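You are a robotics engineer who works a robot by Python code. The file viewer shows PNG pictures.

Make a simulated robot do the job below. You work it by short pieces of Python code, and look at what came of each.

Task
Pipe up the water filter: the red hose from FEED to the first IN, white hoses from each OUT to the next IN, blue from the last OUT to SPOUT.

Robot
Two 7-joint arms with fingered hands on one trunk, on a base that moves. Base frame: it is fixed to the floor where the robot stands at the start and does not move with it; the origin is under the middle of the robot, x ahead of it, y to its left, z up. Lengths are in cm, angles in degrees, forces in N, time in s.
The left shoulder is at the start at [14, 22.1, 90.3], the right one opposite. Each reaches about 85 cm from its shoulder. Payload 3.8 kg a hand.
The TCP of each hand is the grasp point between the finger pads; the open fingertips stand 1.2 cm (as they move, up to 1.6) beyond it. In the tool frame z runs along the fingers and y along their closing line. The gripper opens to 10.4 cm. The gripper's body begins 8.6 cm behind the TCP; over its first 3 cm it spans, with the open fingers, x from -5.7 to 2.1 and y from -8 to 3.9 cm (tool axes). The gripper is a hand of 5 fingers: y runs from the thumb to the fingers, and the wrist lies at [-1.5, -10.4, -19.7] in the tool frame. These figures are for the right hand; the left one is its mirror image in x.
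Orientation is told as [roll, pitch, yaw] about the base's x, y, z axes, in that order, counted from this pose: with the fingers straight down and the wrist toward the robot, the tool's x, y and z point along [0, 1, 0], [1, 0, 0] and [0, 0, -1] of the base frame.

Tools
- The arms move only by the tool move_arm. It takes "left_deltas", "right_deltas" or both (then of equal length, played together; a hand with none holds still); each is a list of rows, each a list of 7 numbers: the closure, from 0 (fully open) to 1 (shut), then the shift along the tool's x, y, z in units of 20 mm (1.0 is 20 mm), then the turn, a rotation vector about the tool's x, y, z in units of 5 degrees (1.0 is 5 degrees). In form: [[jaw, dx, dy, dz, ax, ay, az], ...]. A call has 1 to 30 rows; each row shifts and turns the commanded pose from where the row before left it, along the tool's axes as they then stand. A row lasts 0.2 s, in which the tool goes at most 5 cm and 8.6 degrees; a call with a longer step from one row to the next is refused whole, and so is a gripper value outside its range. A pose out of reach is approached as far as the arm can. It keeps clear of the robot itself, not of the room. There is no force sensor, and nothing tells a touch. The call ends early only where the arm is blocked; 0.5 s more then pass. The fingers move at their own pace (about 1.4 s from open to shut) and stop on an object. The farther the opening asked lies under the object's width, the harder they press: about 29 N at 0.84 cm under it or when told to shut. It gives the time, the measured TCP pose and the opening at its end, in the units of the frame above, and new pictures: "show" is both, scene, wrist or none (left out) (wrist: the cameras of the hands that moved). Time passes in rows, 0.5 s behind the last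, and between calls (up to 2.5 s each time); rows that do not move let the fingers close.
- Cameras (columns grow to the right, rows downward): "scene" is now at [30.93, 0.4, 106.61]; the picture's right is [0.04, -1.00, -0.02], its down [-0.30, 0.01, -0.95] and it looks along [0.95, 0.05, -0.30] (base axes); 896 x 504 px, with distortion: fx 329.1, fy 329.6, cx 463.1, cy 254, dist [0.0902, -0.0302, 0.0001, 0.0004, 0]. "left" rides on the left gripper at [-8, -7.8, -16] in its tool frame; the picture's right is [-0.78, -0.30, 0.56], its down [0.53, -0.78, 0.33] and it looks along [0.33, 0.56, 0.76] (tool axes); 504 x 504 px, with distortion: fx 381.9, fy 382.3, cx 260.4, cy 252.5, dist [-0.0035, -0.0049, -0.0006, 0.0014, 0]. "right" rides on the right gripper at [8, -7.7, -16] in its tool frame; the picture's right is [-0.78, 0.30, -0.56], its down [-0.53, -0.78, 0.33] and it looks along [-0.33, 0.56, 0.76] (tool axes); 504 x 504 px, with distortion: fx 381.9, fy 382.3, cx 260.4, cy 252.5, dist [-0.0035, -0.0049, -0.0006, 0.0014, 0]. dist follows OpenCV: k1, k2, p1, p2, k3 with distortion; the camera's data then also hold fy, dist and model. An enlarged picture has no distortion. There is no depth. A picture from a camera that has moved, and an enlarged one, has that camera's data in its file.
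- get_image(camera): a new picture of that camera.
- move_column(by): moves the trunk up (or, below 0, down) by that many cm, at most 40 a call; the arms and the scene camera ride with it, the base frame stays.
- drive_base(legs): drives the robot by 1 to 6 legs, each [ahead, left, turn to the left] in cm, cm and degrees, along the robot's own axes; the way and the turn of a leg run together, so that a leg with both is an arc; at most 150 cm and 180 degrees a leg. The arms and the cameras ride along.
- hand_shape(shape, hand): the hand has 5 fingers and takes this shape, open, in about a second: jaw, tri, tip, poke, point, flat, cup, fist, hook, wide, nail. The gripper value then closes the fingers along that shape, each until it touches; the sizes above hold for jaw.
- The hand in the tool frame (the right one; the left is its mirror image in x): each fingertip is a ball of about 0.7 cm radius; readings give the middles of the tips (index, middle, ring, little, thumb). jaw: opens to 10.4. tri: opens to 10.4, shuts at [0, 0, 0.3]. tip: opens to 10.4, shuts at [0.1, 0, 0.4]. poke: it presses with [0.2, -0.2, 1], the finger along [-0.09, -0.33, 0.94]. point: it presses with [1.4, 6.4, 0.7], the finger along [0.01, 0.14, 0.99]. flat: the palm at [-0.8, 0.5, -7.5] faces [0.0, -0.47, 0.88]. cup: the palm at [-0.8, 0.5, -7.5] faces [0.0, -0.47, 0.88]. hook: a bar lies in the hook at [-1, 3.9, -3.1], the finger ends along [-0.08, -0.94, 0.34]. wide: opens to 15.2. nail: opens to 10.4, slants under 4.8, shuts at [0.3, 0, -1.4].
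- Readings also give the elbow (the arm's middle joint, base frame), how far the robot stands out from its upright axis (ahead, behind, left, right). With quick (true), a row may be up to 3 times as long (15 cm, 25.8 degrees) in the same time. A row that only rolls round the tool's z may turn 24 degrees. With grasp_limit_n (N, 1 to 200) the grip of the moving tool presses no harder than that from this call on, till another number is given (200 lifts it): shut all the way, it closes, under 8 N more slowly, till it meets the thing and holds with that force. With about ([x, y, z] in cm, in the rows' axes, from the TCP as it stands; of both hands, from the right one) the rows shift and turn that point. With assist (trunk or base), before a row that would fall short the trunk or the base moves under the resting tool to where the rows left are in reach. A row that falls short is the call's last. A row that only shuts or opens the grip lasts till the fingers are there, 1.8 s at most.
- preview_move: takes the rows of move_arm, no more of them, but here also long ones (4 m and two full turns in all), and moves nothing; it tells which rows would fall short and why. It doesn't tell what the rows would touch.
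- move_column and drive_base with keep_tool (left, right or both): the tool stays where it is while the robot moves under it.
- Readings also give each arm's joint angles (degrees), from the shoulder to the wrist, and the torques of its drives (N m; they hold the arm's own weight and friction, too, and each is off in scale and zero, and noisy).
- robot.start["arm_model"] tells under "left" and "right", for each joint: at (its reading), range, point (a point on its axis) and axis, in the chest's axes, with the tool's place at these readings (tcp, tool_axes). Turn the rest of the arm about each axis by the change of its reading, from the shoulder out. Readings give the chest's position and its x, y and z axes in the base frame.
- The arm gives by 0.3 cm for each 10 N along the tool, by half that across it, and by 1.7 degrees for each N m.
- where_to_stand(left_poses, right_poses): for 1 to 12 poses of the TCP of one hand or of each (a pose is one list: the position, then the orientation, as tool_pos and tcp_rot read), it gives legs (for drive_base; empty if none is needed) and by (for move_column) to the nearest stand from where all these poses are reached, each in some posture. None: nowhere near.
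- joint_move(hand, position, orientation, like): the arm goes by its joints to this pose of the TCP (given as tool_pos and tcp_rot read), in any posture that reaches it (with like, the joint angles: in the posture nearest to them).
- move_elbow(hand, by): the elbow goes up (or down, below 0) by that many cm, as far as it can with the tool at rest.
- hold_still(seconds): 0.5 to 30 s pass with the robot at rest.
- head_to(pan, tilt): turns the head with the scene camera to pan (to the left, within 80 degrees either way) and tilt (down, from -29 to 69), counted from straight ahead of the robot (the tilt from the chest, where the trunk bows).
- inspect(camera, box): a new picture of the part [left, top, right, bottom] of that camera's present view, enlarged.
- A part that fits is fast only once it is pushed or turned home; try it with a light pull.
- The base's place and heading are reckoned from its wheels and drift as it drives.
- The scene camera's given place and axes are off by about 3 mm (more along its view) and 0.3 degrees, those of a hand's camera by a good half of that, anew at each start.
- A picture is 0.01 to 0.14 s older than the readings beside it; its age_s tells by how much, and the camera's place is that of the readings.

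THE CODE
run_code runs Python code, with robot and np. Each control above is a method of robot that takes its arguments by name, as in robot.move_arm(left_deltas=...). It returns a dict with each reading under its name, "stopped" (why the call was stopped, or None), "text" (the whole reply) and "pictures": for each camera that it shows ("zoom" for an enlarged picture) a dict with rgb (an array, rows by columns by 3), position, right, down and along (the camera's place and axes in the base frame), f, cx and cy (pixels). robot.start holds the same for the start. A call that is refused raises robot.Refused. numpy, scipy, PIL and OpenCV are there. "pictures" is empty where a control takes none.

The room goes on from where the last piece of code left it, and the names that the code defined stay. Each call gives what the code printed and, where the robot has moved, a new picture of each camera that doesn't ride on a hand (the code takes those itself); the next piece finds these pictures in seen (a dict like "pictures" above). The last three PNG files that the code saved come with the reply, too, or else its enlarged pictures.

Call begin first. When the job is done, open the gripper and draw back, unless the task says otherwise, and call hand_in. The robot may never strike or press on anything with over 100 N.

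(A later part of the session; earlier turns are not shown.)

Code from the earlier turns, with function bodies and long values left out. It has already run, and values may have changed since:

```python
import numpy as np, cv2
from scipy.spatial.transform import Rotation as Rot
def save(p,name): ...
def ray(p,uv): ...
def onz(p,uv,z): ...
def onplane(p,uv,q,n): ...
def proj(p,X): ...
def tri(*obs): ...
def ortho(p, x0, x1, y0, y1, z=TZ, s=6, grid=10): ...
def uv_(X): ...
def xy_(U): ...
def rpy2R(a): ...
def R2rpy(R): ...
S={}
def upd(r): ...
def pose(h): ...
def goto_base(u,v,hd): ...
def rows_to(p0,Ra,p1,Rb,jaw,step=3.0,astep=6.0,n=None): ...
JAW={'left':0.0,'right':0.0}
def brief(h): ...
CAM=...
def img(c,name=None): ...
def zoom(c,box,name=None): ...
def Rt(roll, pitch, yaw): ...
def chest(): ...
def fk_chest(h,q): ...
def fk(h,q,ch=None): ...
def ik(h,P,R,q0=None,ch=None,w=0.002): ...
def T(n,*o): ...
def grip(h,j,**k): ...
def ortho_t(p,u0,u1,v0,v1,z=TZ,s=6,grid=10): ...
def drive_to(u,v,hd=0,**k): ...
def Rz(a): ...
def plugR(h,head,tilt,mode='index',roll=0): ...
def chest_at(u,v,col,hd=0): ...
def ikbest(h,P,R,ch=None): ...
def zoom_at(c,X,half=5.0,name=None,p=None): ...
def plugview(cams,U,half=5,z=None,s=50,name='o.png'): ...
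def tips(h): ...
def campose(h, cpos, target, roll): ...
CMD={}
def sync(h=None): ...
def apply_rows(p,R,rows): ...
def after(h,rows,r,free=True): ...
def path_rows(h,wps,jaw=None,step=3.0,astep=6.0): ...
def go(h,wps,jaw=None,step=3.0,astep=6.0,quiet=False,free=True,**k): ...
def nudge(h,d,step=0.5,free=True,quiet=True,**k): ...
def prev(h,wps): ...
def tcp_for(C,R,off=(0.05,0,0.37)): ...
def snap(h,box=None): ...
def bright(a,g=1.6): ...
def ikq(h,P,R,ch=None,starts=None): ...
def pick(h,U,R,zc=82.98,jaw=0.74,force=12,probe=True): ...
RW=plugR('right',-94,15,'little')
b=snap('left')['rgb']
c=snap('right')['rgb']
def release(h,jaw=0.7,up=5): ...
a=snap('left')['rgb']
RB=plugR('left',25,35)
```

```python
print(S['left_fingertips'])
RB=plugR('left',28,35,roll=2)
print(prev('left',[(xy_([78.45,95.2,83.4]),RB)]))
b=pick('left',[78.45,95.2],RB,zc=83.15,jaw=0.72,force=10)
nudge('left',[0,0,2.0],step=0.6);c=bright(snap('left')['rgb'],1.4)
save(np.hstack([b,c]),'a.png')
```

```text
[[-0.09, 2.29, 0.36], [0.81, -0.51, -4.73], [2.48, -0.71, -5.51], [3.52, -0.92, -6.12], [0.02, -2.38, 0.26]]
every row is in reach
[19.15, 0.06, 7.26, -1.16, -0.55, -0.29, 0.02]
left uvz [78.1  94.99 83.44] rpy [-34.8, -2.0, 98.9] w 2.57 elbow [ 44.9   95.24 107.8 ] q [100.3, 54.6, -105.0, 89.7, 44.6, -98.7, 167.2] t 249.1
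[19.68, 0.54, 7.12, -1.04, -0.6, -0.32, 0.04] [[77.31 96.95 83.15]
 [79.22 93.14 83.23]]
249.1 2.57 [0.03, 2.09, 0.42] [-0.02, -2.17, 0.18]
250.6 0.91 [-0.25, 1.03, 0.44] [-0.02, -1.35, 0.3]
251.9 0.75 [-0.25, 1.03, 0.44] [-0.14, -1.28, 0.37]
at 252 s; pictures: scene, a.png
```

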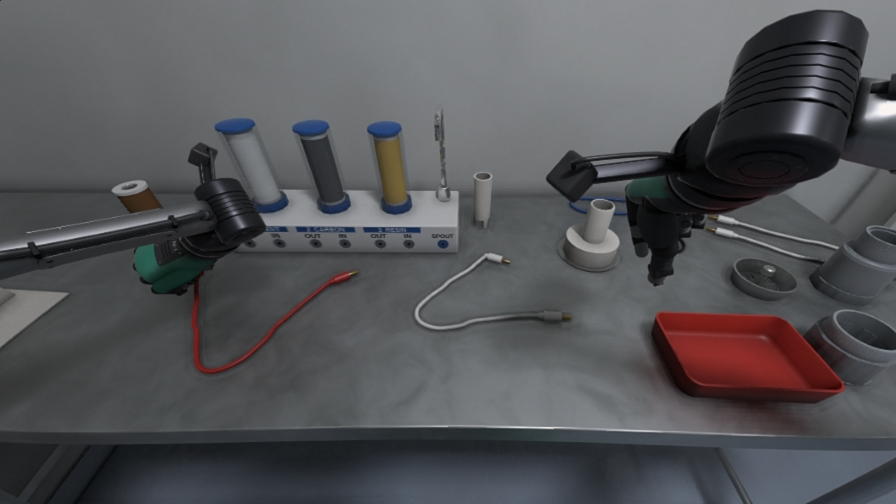

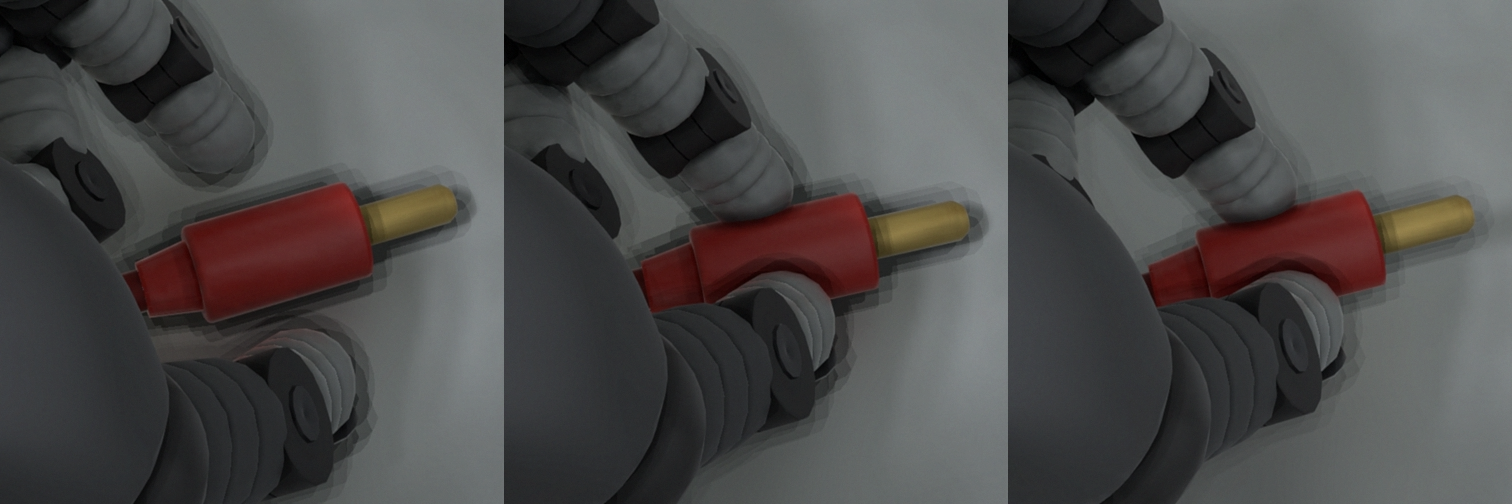

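```python
RB0=plugR('left',0,35,roll=2)
go('left',[(xy_([78.5,95.5,85.4]),RB0)],step=0.8,astep=3);snap('left')
def campose(h,cpos,target,roll,px=None):
    c,C=CAM[h];U,_,Vt=np.linalg.svd(C);C=U@Vt
    a=np.array(target,float)-cpos;a/=np.linalg.norm(a)
    r=np.cross(a,[0,0,1.]);r/=np.linalg.norm(r);d=np.cross(a,r)
    W=np.array([r,d,a]).T@Rot.from_euler('z',roll,degrees=True).as_matrix()
    if px is not None:
        t=np.array([(px[0]-260)/382,(px[1]-252)/382,1]);t/=np.linalg.norm(t)
        ax=np.cross(t,[0,0,1.]);W=W@Rot.from_rotvec(ax/np.linalg.norm(ax)*np.arccos(t[2])).as_matrix()
    R=W@C.T;return cpos-R@c,R
def wrist(h,p,R): return p+R@np.array([-1.5 if h=='right' else 1.5,-10.4,-19.7])
for roll in(-120,-90,-60,-30,0,30,60):
    p,R=campose('right',xy_([73,48,97]),xy_([85,95.5,85]),roll,(150,220))
    q,e,a,m=ikq('right',p,R,None,[S['right_joint angles'],[85,22,-49,40,105,-92,-72]])
    print(roll,uv_(p),'wrist',uv_(wrist('right',p,R)),'e%.1f m%d'%(e,m),np.round(q),uv_(fk('right',q)[2][3]))
```

```text
left uvz [78.51 95.39 85.48] rpy [-35.1, -2.0, 70.6] w 0.66 elbow [ 37.7   99.64 108.64] q [105.8, 71.0, -108.0, 104.9, 35.2, -78.6, 147.1] t 254.4
254.4 0.66 [-0.11, 1.0, 0.41] [-0.19, -1.22, 0.3]
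-120 [79.68 66.15 99.27] wrist [ 73.6   46.26 107.38] e0.0 m35 [  70.   12.  -47.   82.   91.  -53. -123.] [51.85 24.74 95.16]
-90 [82.59 64.94 97.4 ] wrist [ 78.08  44.69 105.63] e0.0 m31 [  72.    8.  -43.   69.   99.  -56. -107.] [52.36 26.61 95.76]
-60 [84.09 63.77 94.27] wrist [ 80.94  43.   101.82] e0.0 m28 [ 71.   6. -40.  58. 105. -56. -90.] [52.38 27.73 95.7 ]
-30 [83.77 62.96 90.71] wrist [81.42 41.65 96.97] e0.0 m28 [ 68.   6. -40.  53. 109. -53. -69.] [51.65 27.75 94.31]
0 [81.72 62.71 87.68] wrist [79.4  41.01 92.38] e0.0 m31 [ 62.   9. -42.  58. 112. -47. -43.] [49.9  26.28 91.71]
30 [78.5  63.1  85.99] wrist [75.4  41.23 89.28] e0.0 m38 [ 57.  15. -50.  69. 114. -37. -11.] [47.86 23.1  89.79]
60 [74.95 64.02 86.1 ] wrist [70.51 42.27 88.5 ] e0.0 m42 [ 51.  20. -51.  82. 100. -30.  32.] [45.34 20.95 87.89]
at 254 s; pictures: scene, 315_zoom.png
```

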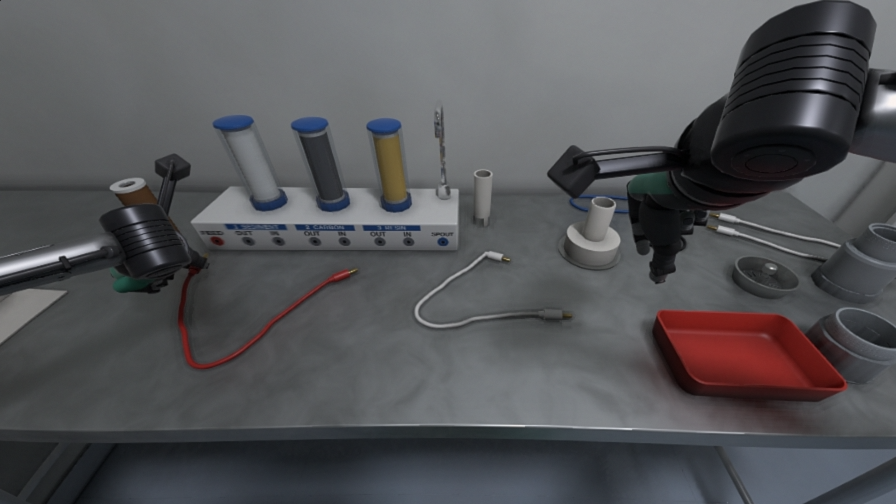

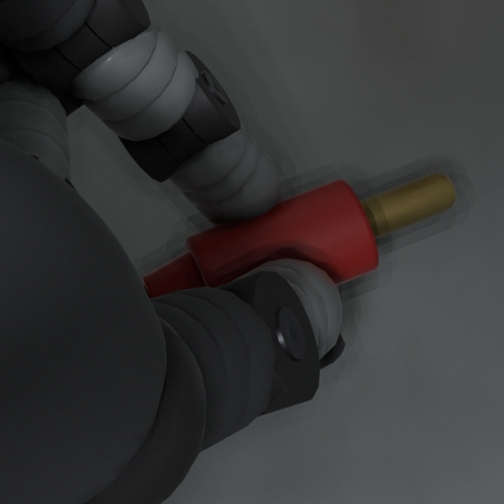

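```python
OBS=campose('right',xy_([69,48,95]),xy_([84,95.5,85]),-120,(150,220))
print(uv_(OBS[0]),prev('right',[(xy_([66,40,102]),plugR('right',-40,15,'little')),OBS]))
go('right',[(xy_([66,40,102]),plugR('right',-40,15,'little')),OBS],jaw=0.9,astep=8)
def upright(z,g=1.5):
    # rotate a zoom so that world up is up (display only)
    up=np.array([0,0,1.]);a=np.degrees(np.arctan2(up@z['right'],-(up@z['down'])))
    H,W=z['rgb'].shape[:2];M=cv2.getRotationMatrix2D((W/2,H/2),a,1)
    return bright(cv2.warpAffine(z['rgb'],M,(W,H),flags=cv2.INTER_CUBIC),g)
img('right','r.png')
Zr=zoom_at('right',CMD['left'][0]+xy_([2,0,0]),4);save(np.hstack([upright(Zr),bright(snap('left')['rgb'])]),'a.png')
```

```text
[76.7  65.62 98.08] every row is in reach
right uvz [76.78 65.77 98.06] rpy [-75.2, 4.4, 113.2] w 0.93 elbow [ 52.67  17.75 102.63] q [86.7, 27.8, -77.4, 93.5, 113.3, -25.4, -122.2] t 258.9
258.9 0.01 [-0.23, -0.08, 0.35] [0.66, -0.19, 0.23]
at 260 s; pictures: scene, r.png, a.png
```

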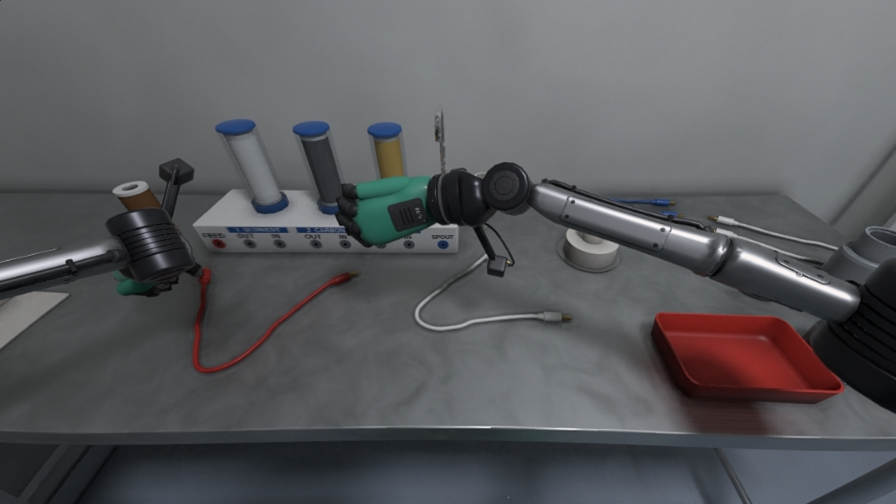

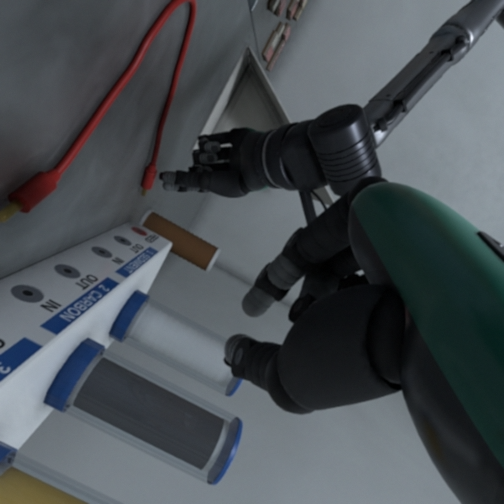

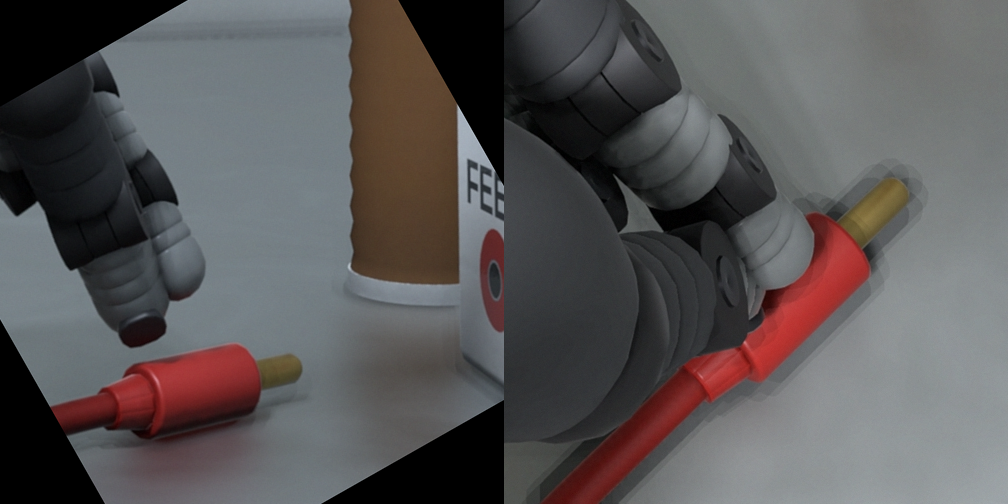

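```python
grip('left',0.7);nudge('left',[0,0,2],step=1)
go('left',[(xy_([77.5,94.5,88]),plugR('left',20,35))],quiet=True)
Zs=plugview(['left','right'],[79,96],name='o2.png')
```

```text
at 265 s; pictures: scene, o2.png
```

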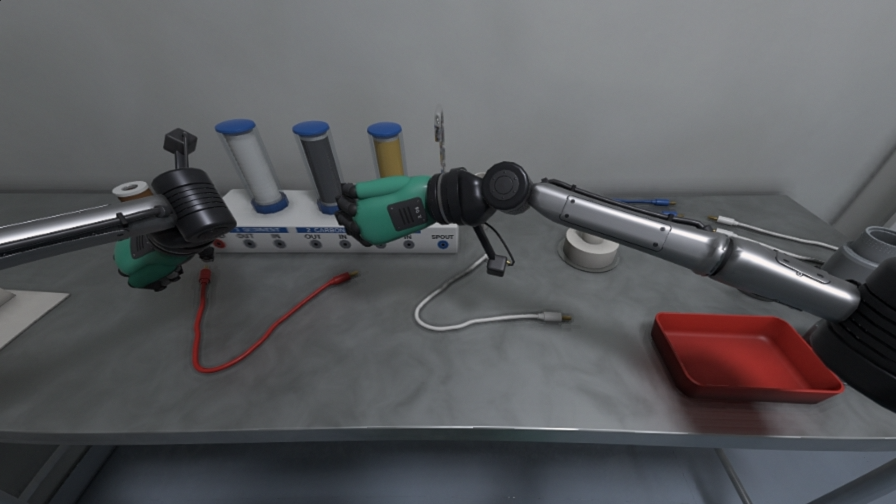

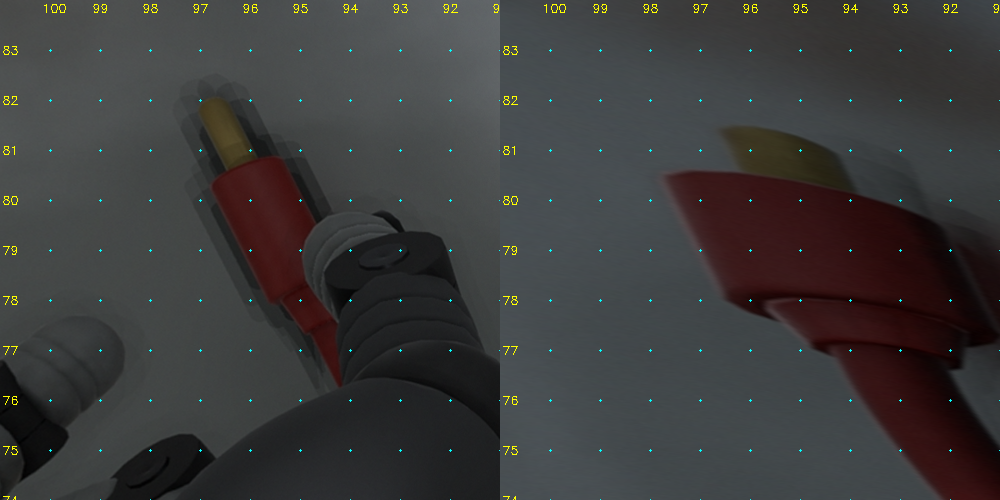

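```python
def touch_down(h,zmin=82.7,dz=0.12,verbose=True):
    t0=np.array(S[h+'_joint torques']);hist=[t0]
    while CMD[h][0][2]>zmin:
        nudge(h,[0,0,-dz],free=False);t=np.array(S[h+'_joint torques']);base=np.mean(hist[-3:],0)
        q=S[h+'_joint angles'];J=jacz(h,q);fz=-(J@(t-base))/(J@J)
        if verbose: print(round(CMD[h][0][2],2),round(pose(h)[0][2],2),t,'fz %.1f'%fz)
        if fz>1.3: return True
        hist.append(t)
    return False
def jacz(h,q):
    q=np.array(q,float);p0=fk(h,q)[0];J=[]
    for i in range(7):
        d=q.copy();d[i]+=0.1;J.append((fk(h,d)[0][2]-p0[2])/100/np.radians(0.1))
    return np.array(J)
RB=plugR('left',27,35,roll=2);off=(-0.05,0,0.35)
C=[79.15,95.3]
go('left',[(tcp_for(xy_(C+[85.5]),RB,off),RB)],jaw=0.74,step=1.0,quiet=True)
go('left',[(tcp_for(xy_(C+[83.3]),RB,off),RB)],step=0.6)
print(jacz('left',S['left_joint angles']))
print(touch_down('left'));print(tips('left')[[0,4]])
Zr=zoom_at('right',CMD['left'][0]+xy_([1,0,0]),4);save(np.hstack([upright(Zr),bright(snap('left')['rgb'])]),'a.png')
```

```text
left uvz [78.93 95.19 83.41] rpy [-35.1, -2.0, 98.0] w 2.62 elbow [ 44.72  94.54 107.67] q [99.8, 53.7, -104.7, 87.9, 44.0, -97.5, 166.1] t 267.3
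[ 0.54  0.01  0.3  -0.05 -0.16 -0.06  0.03]
83.41 83.38 [19.77  0.23  6.9  -1.09 -0.6  -0.29  0.01] fz 0.6
83.29 83.27 [19.61  0.87  7.01 -0.59 -0.44 -0.27 -0.04] fz 0.6
83.17 83.23 [17.73  0.45  6.19 -1.28 -0.18 -0.17 -0.08] fz 3.5
True
[[78.23 97.17 82.93]
 [80.12 93.52 82.97]]
268.8 2.65 [-0.01, 2.01, 0.45] [-0.13, -2.1, 0.32]
at 269 s; pictures: scene, a.png
```

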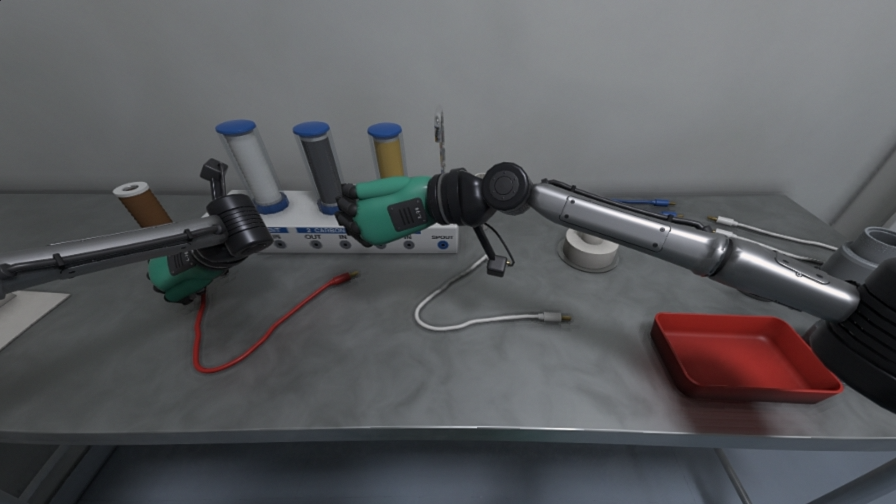

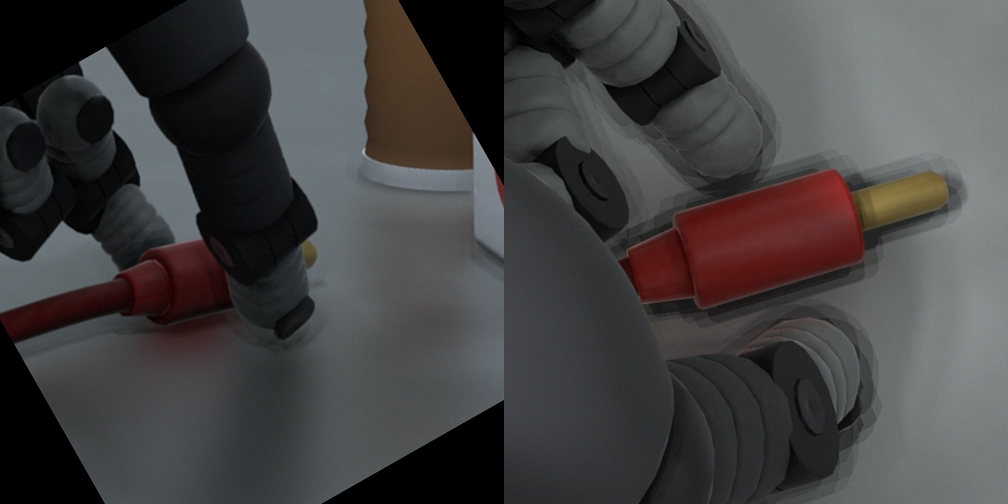

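```python
def duo(h='left',o='right',half=4):
    Zr=zoom_at(o,CMD[h][0]+xy_([1,0,0]),half);return np.vstack([upright(Zr),bright(snap(h)['rgb'])])
nudge('left',[0,0,0.07],free=False)
grip('left',1.0,grasp_limit_n=6);ims=[duo()]
nudge('left',[0,0,1.8],step=0.5);ims.append(duo())
p,R=CMD['left'];go('left',[(xy_([79.5,95.5,85.2]),RB0)],step=0.8,astep=3);ims.append(duo())
upd(robot.hold_still(seconds=8));ims.append(duo())
save(cv2.resize(np.hstack(ims),None,fx=.8,fy=.8,interpolation=cv2.INTER_AREA),'a.png')
```

```text
270.7 0.79 [-0.06, 1.26, 0.31] [-0.04, -1.44, 0.3]
271.9 0.76 [-0.06, 1.26, 0.31] [-0.04, -1.44, 0.3]
left uvz [79.42 95.43 85.19] rpy [-35.0, -2.0, 70.8] w 0.76 elbow [ 38.49  98.85 108.53] q [104.0, 68.9, -106.7, 101.8, 35.5, -77.9, 147.0] t 274.3
274.3 0.76 [-0.06, 1.26, 0.31] [-0.04, -1.44, 0.3]
282.3 0.97 [-0.12, 1.13, 0.34] [-0.04, -1.44, 0.3]
at 282 s; pictures: scene, a.png
```

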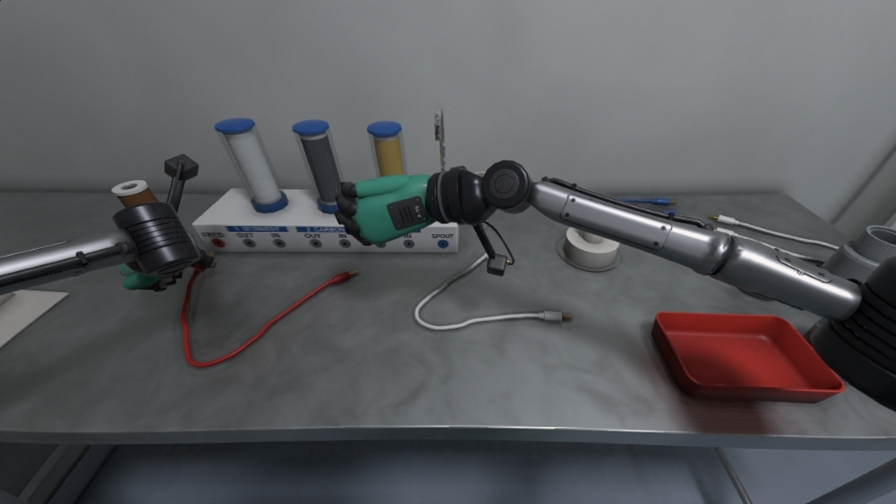

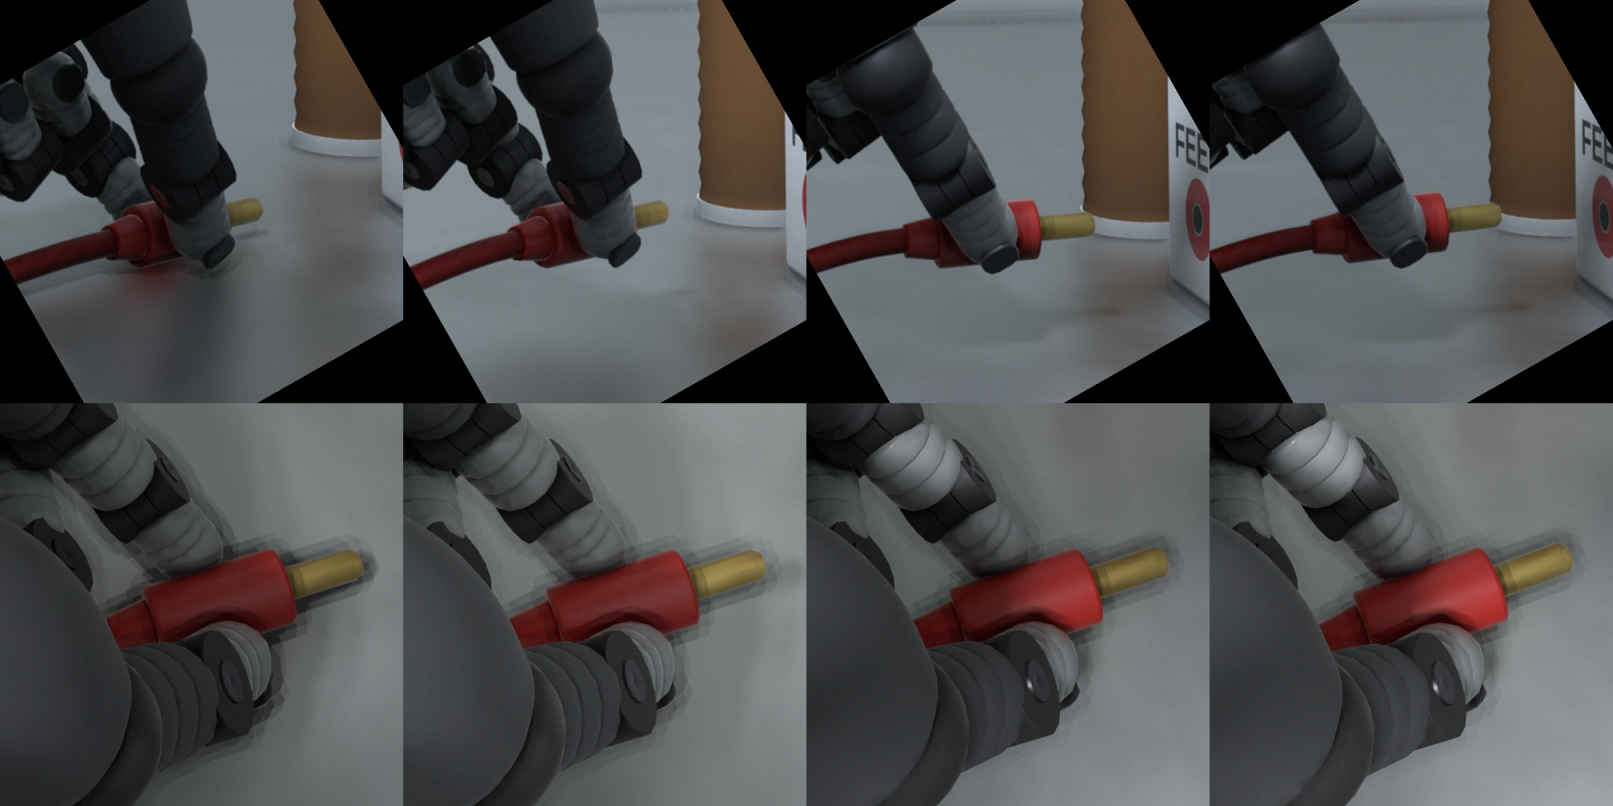

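```python
SOCK={'FEED':95.6,'OUT1':90.1,'IN1':84.2,'OUT2':78.3,'IN2':72.8,'OUT3':66.5,'IN3':60.7,'SPOUT':54.4}
def sockX(n): return xy_([86.0,SOCK[n],84.7])
def ballc(h):
    p,R=pose(h);return p+R@np.array([0,-0.1,0.33])
def two(h,o,n,name='a.png'):
    mid=(ballc(h)+xy_([1.5,0,0])+sockX(n))/2;half=np.linalg.norm(ballc(h)-sockX(n))/2+1.6
    A=zoom_at(h,mid,half);B=zoom_at(o,mid,half)
    save(np.hstack([bright(A['rgb']),bright(B['rgb'])]),name);return A,B
A,B=two('left','right','FEED')
```

```text
at 282 s; pictures: a.png
```

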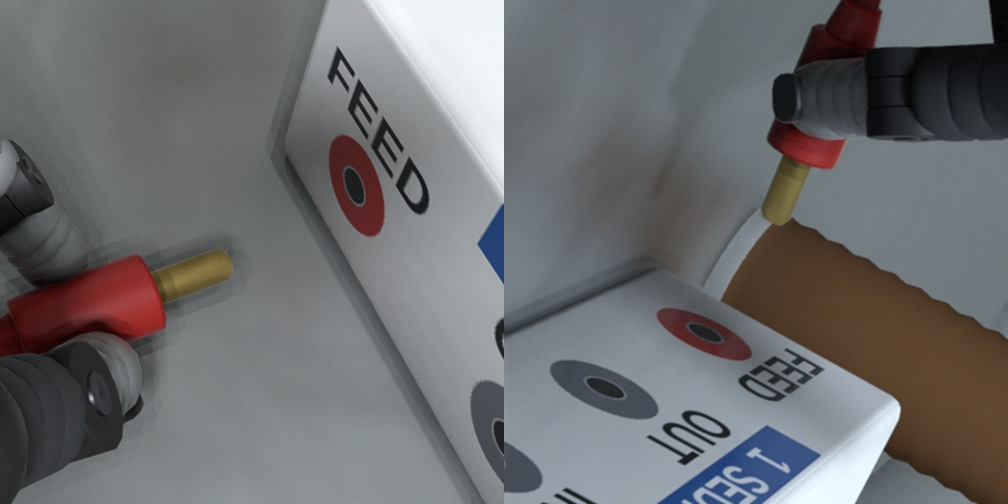

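```python
def pin_mask(z,near=None):
    hsv=cv2.cvtColor(cv2.GaussianBlur(z['rgb'],(3,3),0),cv2.COLOR_RGB2HSV_FULL).astype(float);H=hsv[...,0]*360/256
    m=((H>36)&(H<66)&(hsv[...,1]>70)&(hsv[...,2]>25)).astype(np.uint8)
    m=cv2.morphologyEx(m,cv2.MORPH_OPEN,np.ones((3,3)));m=cv2.morphologyEx(m,cv2.MORPH_CLOSE,np.ones((7,7)))
    n,lab,st,cen=cv2.connectedComponentsWithStats(m)
    c=[i for i in range(1,n) if st[i,4]>80]
    if not c: return None
    i=min(c,key=lambda i:np.linalg.norm(cen[i]-near)) if near is not None else max(c,key=lambda i:st[i,4])
    return lab==i
def pin_line(z,X0,dirn):
    a,b=proj(z,X0),proj(z,X0+dirn);m=pin_mask(z,a)
    P=np.argwhere(m)[:,::-1].astype(float);d=(b-a)/np.linalg.norm(b-a);sc=np.linalg.norm(b-a)
    for it in range(4):
        n=np.array([-d[1],d[0]]);s=P@d;t=P@n;s0,s1=np.percentile(s,[0.3,99.7]);L=s1-s0
        ss=[];tt=[];ww=[]
        for k in np.arange(s0+0.25*L,s1-0.22*L,1.5):
            q=t[np.abs(s-k)<1.0]
            if len(q)>3: ss.append(k);tt.append((q.max()+q.min())/2);ww.append(q.max()-q.min())
        k1,k0=np.polyfit(ss,tt,1);d=d+k1*n;d/=np.linalg.norm(d)
    n=np.array([-d[1],d[0]]);s=P@d;t=P@n;s0,s1=np.percentile(s,[0.3,99.7]);L=s1-s0
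    q=(s>s0+0.25*L)&(s<s1-0.22*L);tm=t[q].mean()
    return dict(tip=d*s1+n*tm,base=d*s0+n*tm,d=d,w=np.median(ww),mask=m)
def hole(z,X,guess=None):
    g=np.array(guess if guess is not None else proj(z,X),float);sc=z['f']/((X-z['position'])@z['along'])
    G=cv2.GaussianBlur(z['rgb'].astype(np.float32).max(2),(0,0),1.0)
    # template: dark hole, light rim, on the face plane
    eu,ez=xy_([0,1,0]),np.array([0,0,1.]);c0=proj(z,X);Jm=np.array([proj(z,X+eu*.3)-c0,proj(z,X+ez*.3)-c0]).T/.3
    th=np.linspace(0,2*np.pi,40,endpoint=False);ring=np.stack([np.cos(th),np.sin(th)])
    R_=int(0.9*sc);xs,ys=np.meshgrid(np.arange(-R_,R_+1)+g[0],np.arange(-R_,R_+1)+g[1])
    def samp(r):
        o=Jm@(ring*r);return np.stack([cv2.remap(G,(xs+o[0,k]).astype(np.float32),(ys+o[1,k]).astype(np.float32),cv2.INTER_LINEAR,borderMode=cv2.BORDER_REPLICATE) for k in range(40)])
    inner=(samp(0.15)+samp(0.3))/2;outer=samp(0.43)
    sc_=np.median((outer-inner)/(outer+inner+10),0)+np.mean((outer-inner)/(outer+inner+10),0)
    sc_=cv2.GaussianBlur(sc_,(0,0),1);i,j=np.unravel_index(np.argmax(sc_),sc_.shape)
    return np.array([xs[i,j],ys[i,j]])
def measure(h,o,n,AB=None,Xs=None,name='a.png'):
    A,B=AB or two(h,o,n);U=xy_([1,0,0]);X0=ballc(h)+2.3*U;res=[];ims=[]
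    for z in(A,B):
        L=pin_line(z,X0,U);hc=hole(z,sockX(n)) if Xs is None else proj(z,Xs);res.append((L,hc))
        im=bright(z['rgb']).copy();cs,_=cv2.findContours(L['mask'].astype(np.uint8),0,1);cv2.drawContours(im,cs,-1,(0,255,0),1)
        f=lambda p:tuple(int(round(x)) for x in p)
        cv2.line(im,f(L['base']),f(L['tip']+L['d']*200),(0,255,255),1);cv2.circle(im,f(L['tip']),2,(255,0,255),-1);cv2.circle(im,f(hc),2,(255,0,255),-1);ims.append(im)
    save(np.hstack(ims),name)
    Xh,eh=tri((A,res[0][1]),(B,res[1][1]));Xt,et=tri((A,res[0][0]['tip']),(B,res[1][0]['tip']))
    ns=[np.cross(ray(z,L['tip'])[1],ray(z,L['base'])[1]) for z,(L,_) in zip((A,B),res)]
    d=np.cross(*ns);d/=np.linalg.norm(d);d*=np.sign(d@U);du=uv_(d)
    yaw,pit=np.degrees(np.arctan2(du[1],du[0])),np.degrees(np.arcsin(du[2]))
    print('hole',uv_(Xh),eh,'tip',uv_(Xt),et,'hole-tip',uv_(Xh-Xt),'yaw %.1f pitch(up) %.1f'%(yaw,pit),'tip-ball',uv_(Xt-ballc(h)),'w',S[h+'_width'])
    return dict(Xh=Xh,Xt=Xt,d=d,yaw=yaw,pit=pit,A=A,B=B,res=res)
M=measure('left','right','FEED',(A,B))
```

```text
hole [86.22 96.56 84.28] [0.14, 0.14] tip [82.96 95.55 84.71] [0.13, 0.13] hole-tip [ 3.25  1.01 -0.43] yaw 3.0 pitch(up) 3.2 tip-ball [ 3.35  0.19 -0.24] w 0.97
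at 282 s; pictures: a.png
```

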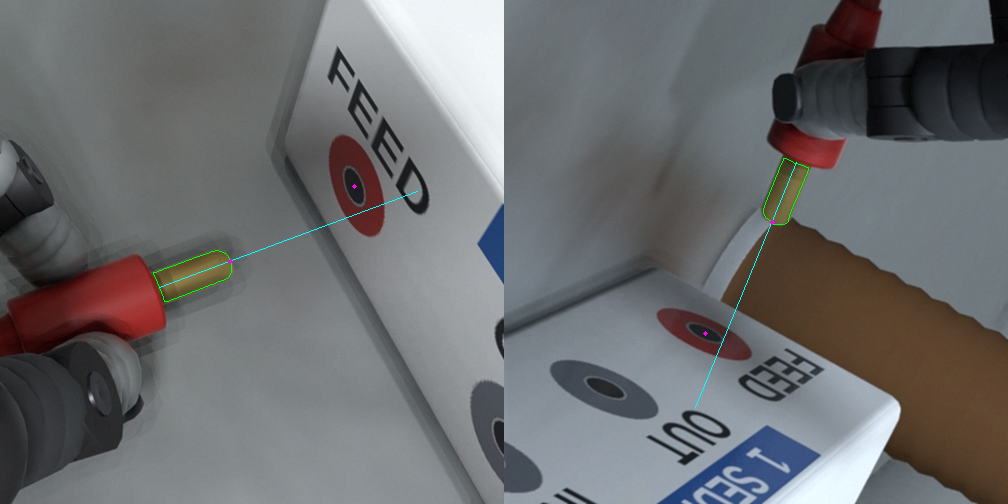

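```python
def align(h,M,gap,rot=True):
    p,R=CMD[h];m,_=pose(h);U=xy_([1,0,0])
    ax=np.cross(M['d'],U);Q=Rot.from_rotvec(ax).as_matrix() if rot else np.eye(3)
    tipc=p+(M['Xt']-m)      # tip in the commanded frame
    newtip=tipc+(M['Xh']-M['Xt'])-gap*U
    go(h,[(newtip+Q@(p-tipc),Q@R)],step=0.6,astep=2,quiet=True)
align('left',M,0.7)
M=measure('left','right','FEED')
```

```text
hole [86.24 96.51 84.21] [0.18, 0.18] tip [85.5  96.63 84.35] [0.22, 0.22] hole-tip [ 0.74 -0.12 -0.13] yaw 1.0 pitch(up) -0.9 tip-ball [ 3.13  0.02 -0.45] w 0.97
at 284 s; pictures: scene, a.png
```

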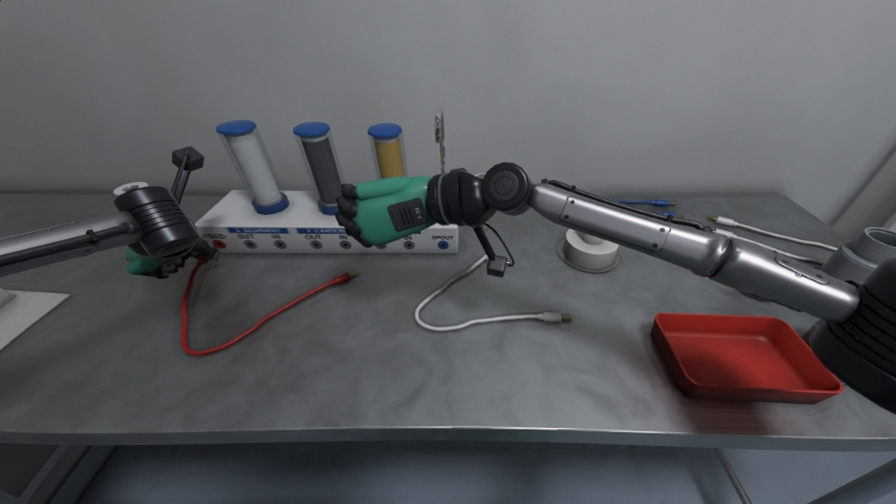

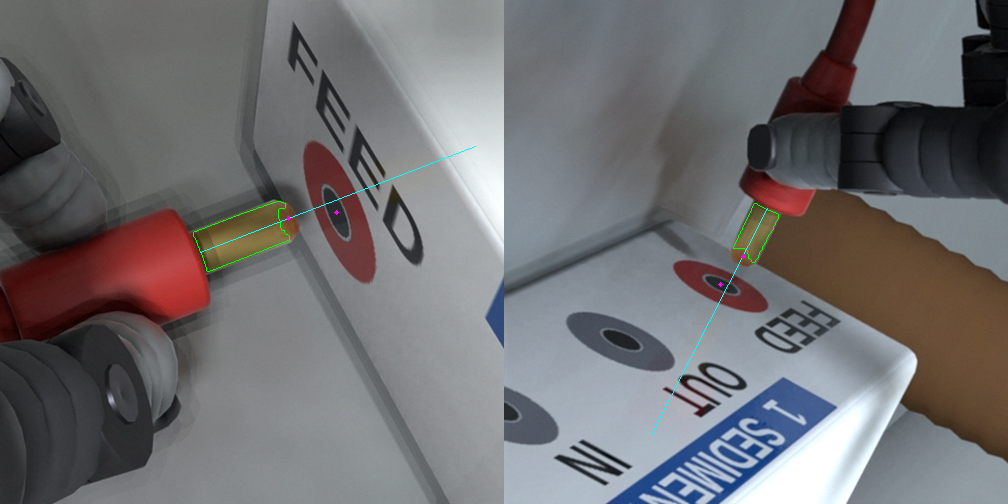

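```python
def jac(h,q):
    q=np.array(q,float);p0=fk(h,q)[0];J=[]
    for i in range(7):
        d=q.copy();d[i]+=0.1;J.append(uv_(fk(h,d)[0]-p0)/100/np.radians(0.1))
    return np.array(J)
WT=1/np.array([.35,.45,.2,.25,.08,.08,.05])
def force(h,t0):
    J=jac(h,S[h+'_joint angles']);dt=np.array(S[h+'_joint torques'])-t0
    return np.linalg.lstsq(J*WT[:,None],dt*WT,rcond=None)[0]
def fixed_views(h,o,n):
    A=zoom_at(h,sockX(n)+xy_([-1.2,0,0]),2.8);B=zoom_at(o,sockX(n)+xy_([-1.2,0,0]),2.8)
    return np.vstack([bright(A['rgb']),upright(B)])
def push(h,o,n,steps,fmax=9,t0=None):
    global T0
    if t0 is None: T0=np.array(S[h+'_joint torques'])
    ims=[]
    for d in steps:
        nudge(h,[d,0,0],step=0.15,free=False);F=force(h,T0)
        print('cmd',uv_(CMD[h][0]),'meas',uv_(pose(h)[0]),'F',F,'w',S[h+'_width'],S[h+'_fingertips'][0],S[h+'_fingertips'][4])
        ims.append(fixed_views(h,o,n))
        if F[0]>fmax: break
    im=np.hstack(ims[-4:]);save(cv2.resize(im,None,fx=.8,fy=.8,interpolation=cv2.INTER_AREA),'a.png')
nudge('left',[0.2,-0.1,-0.11])
push('left','right','FEED',[0.35,0.25,0.25,0.25],fmax=6)
```

```text
cmd [82.64 96.59 84.88] meas [82.59 96.47 84.86] F [ 0.5  -0.33  0.07] w 0.97 [-0.12, 1.13, 0.34] [-0.04, -1.44, 0.3]
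cmd [82.89 96.59 84.88] meas [82.88 96.53 84.79] F [-0.27 -0.46  0.58] w 1.08 [-0.1, 1.14, 0.32] [-0.07, -1.32, 0.24]
cmd [83.14 96.59 84.88] meas [83.1  96.59 84.86] F [ 0.71  0.09 -0.1 ] w 1.13 [-0.1, 1.14, 0.32] [-0.07, -1.32, 0.24]
cmd [83.39 96.59 84.88] meas [83.22 96.69 84.92] F [ 1.29 -0.18  0.84] w 1.04 [-0.1, 1.14, 0.32] [-0.07, -1.32, 0.24]
at 288 s; pictures: scene, a.png
```

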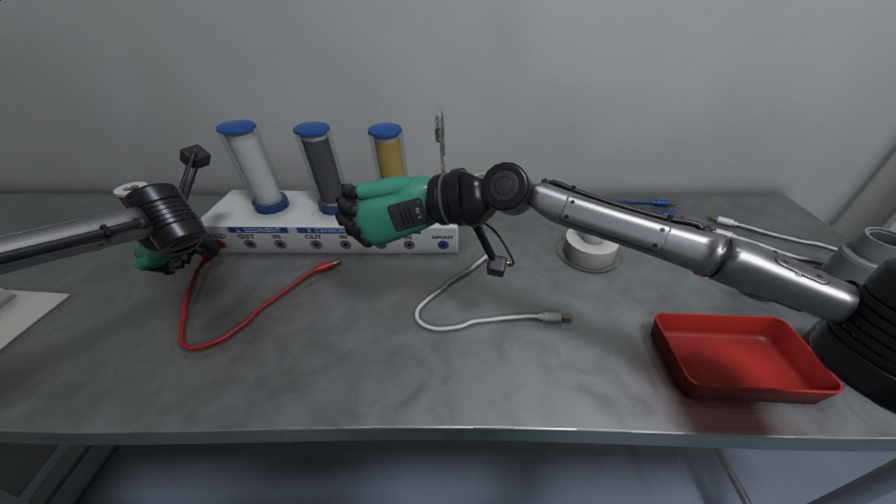

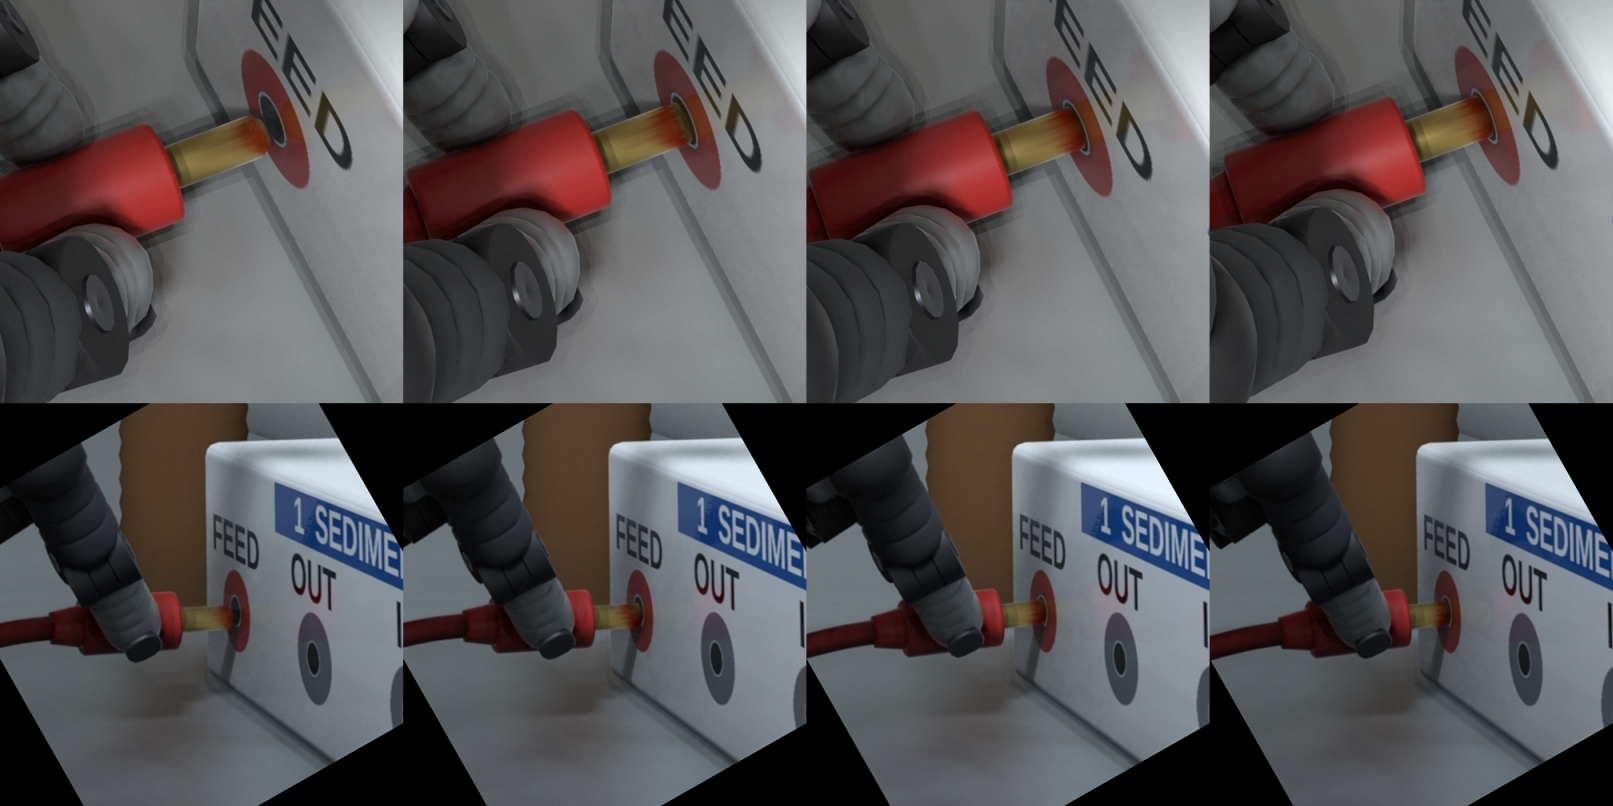

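```python
push('left','right','FEED',[0.25,0.25,0.25,0.25],fmax=7,t0=T0)
```

```text
cmd [83.64 96.59 84.88] meas [83.53 96.67 84.87] F [ 2.56 -0.03  0.2 ] w 0.71 [-0.08, 0.97, 0.39] [-0.03, -1.23, 0.3]
cmd [83.89 96.59 84.88] meas [83.79 96.6  85.05] F [ 2.7  -0.38 -1.85] w 0.8 [-0.12, 0.89, 0.39] [-0.23, -0.95, 0.17]
cmd [84.14 96.59 84.88] meas [84.1  96.63 85.07] F [ 2.89 -0.16 -2.95] w 0.91 [-0.23, 0.64, 0.32] [-0.12, -1.02, 0.23]
cmd [84.39 96.59 84.88] meas [84.27 96.69 85.19] F [ 2.97  0.01 -3.36] w 0.74 [-0.07, 0.68, 0.34] [-0.19, -0.92, 0.21]
at 291 s; pictures: scene, a.png
```

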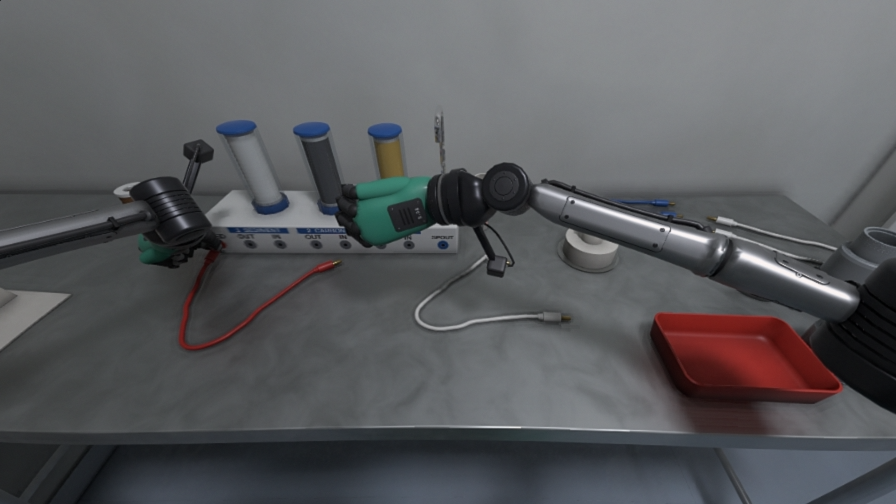

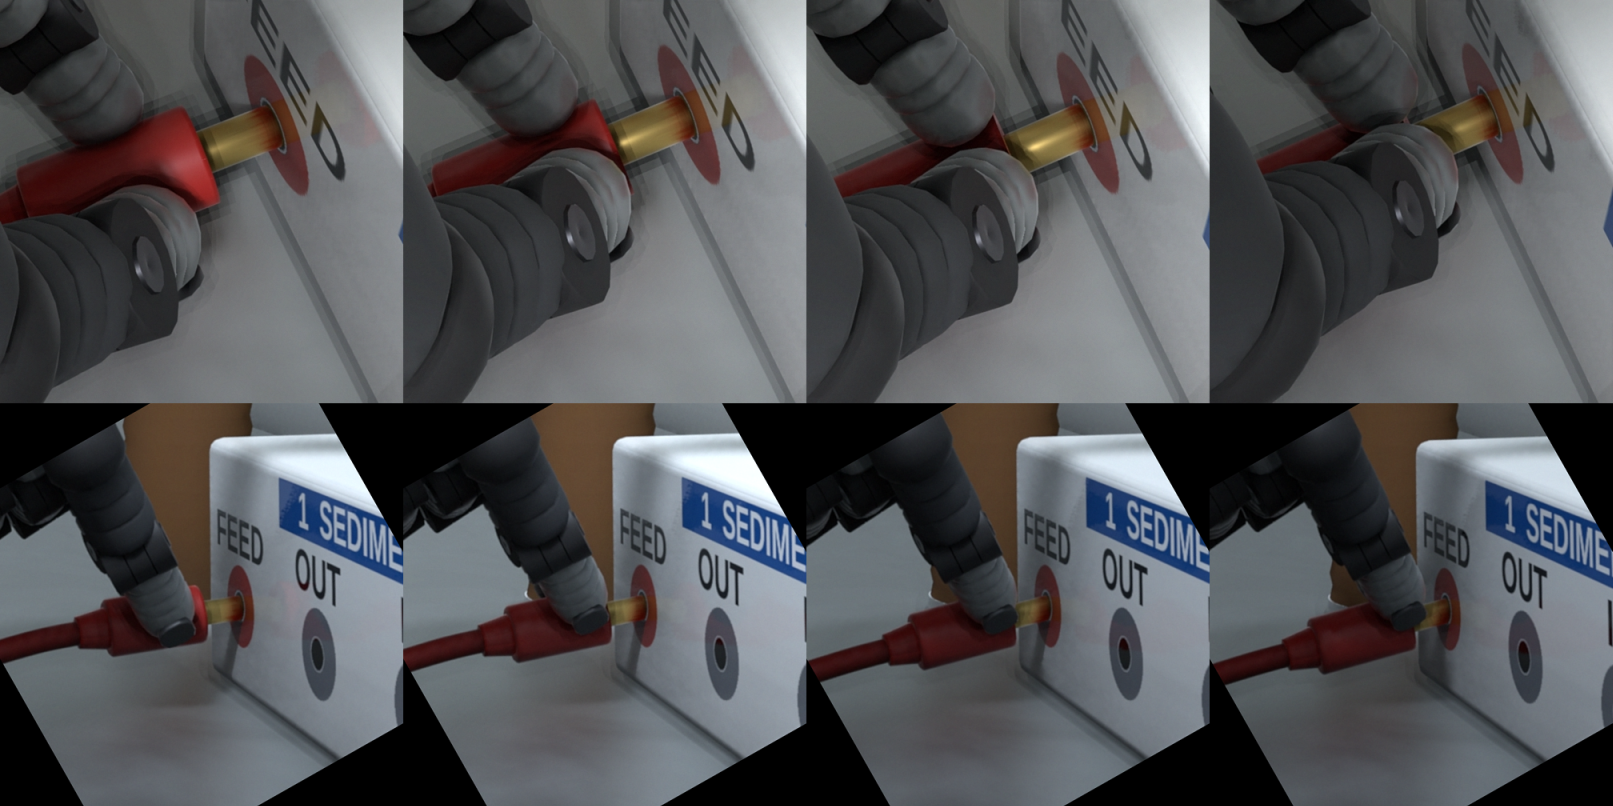

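```python
grip('left',0.74);a=fixed_views('left','right','FEED')
nudge('left',[-2.0,0,0.0],step=0.5);b=fixed_views('left','right','FEED')
save(np.hstack([a,b]),'a.png');brief('left')
```

```text
left uvz [82.43 96.6  84.94] rpy [-32.0, -1.8, 68.1] w 2.86 elbow [ 40.58  98.2  108.72] q [103.4, 64.6, -106.0, 92.2, 39.3, -72.8, 139.4] t 293.7
at 294 s; pictures: scene, a.png
```

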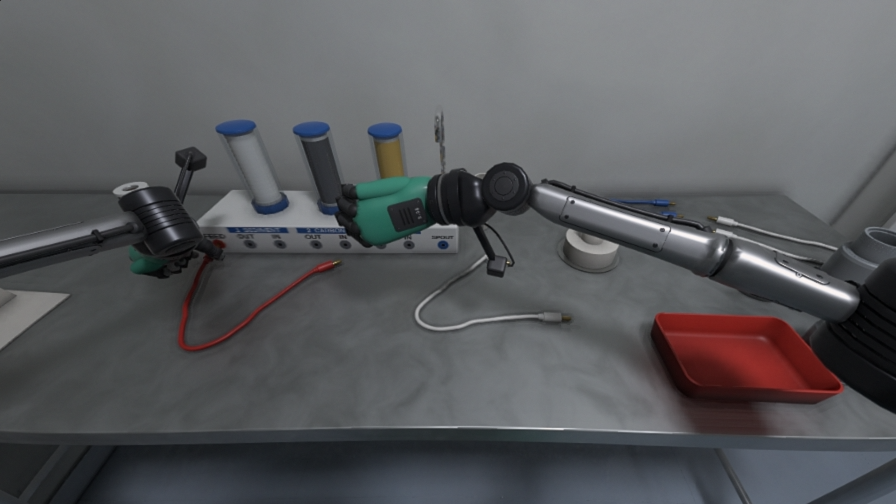

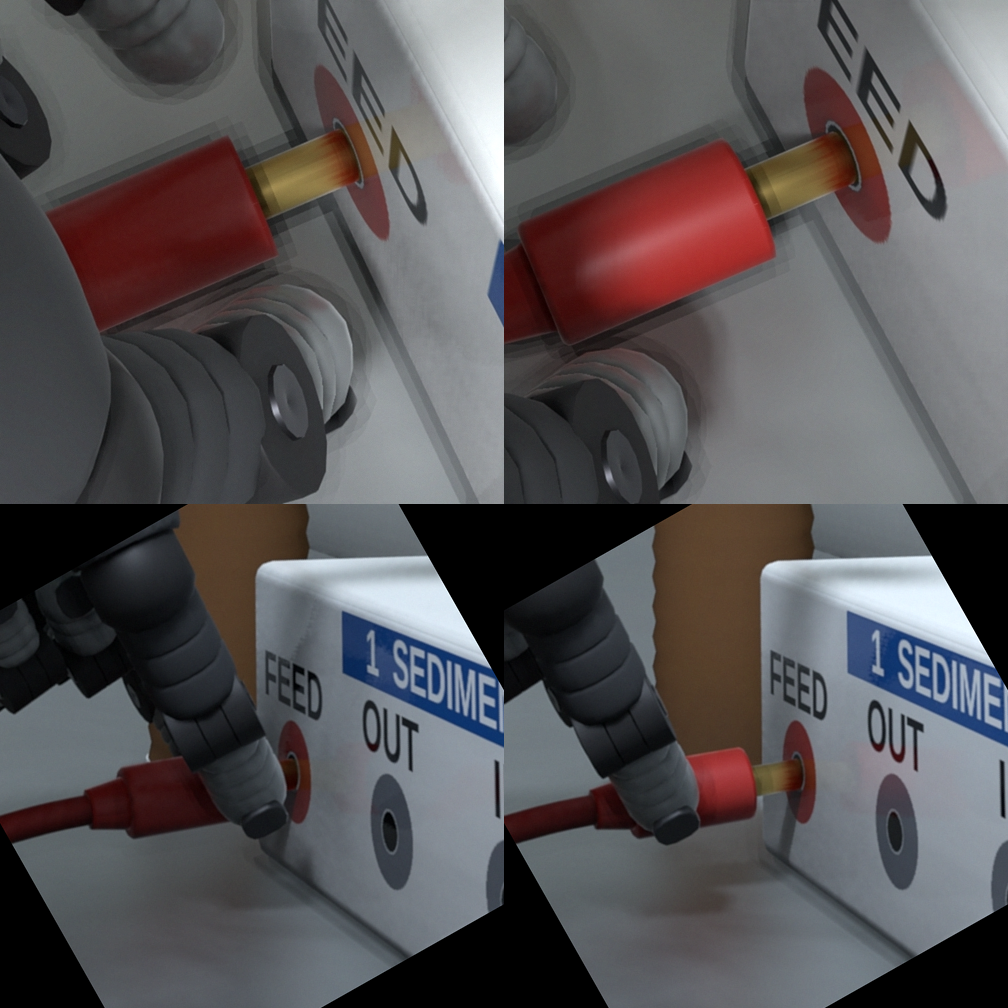

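```python
nudge('left',[-0.8,-0.05,-0.48],step=0.4)
def views(h,o,n,back=2.2,half=3.6):
    X=sockX(n)+xy_([-back,0,0]);A=zoom_at(h,X,half);B=zoom_at(o,X,half)
    return np.vstack([bright(A['rgb']),upright(B)])
fixed_views=views
a=views('left','right','FEED')
grip('left',1.0,grasp_limit_n=10);print(S['left_width'],S['left_fingertips'][0],S['left_fingertips'][4]);b=views('left','right','FEED')
save(np.hstack([a,b]),'a.png');brief('left')
```

```text
0.64 [-0.08, 0.89, 0.33] [-0.02, -1.05, 0.35]
left uvz [81.7  96.55 84.43] rpy [-32.0, -1.6, 68.2] w 0.64 elbow [ 40.1   98.23 108.68] q [103.0, 65.7, -106.1, 94.0, 38.5, -73.1, 140.3] t 296.7
at 297 s; pictures: scene, a.png
```

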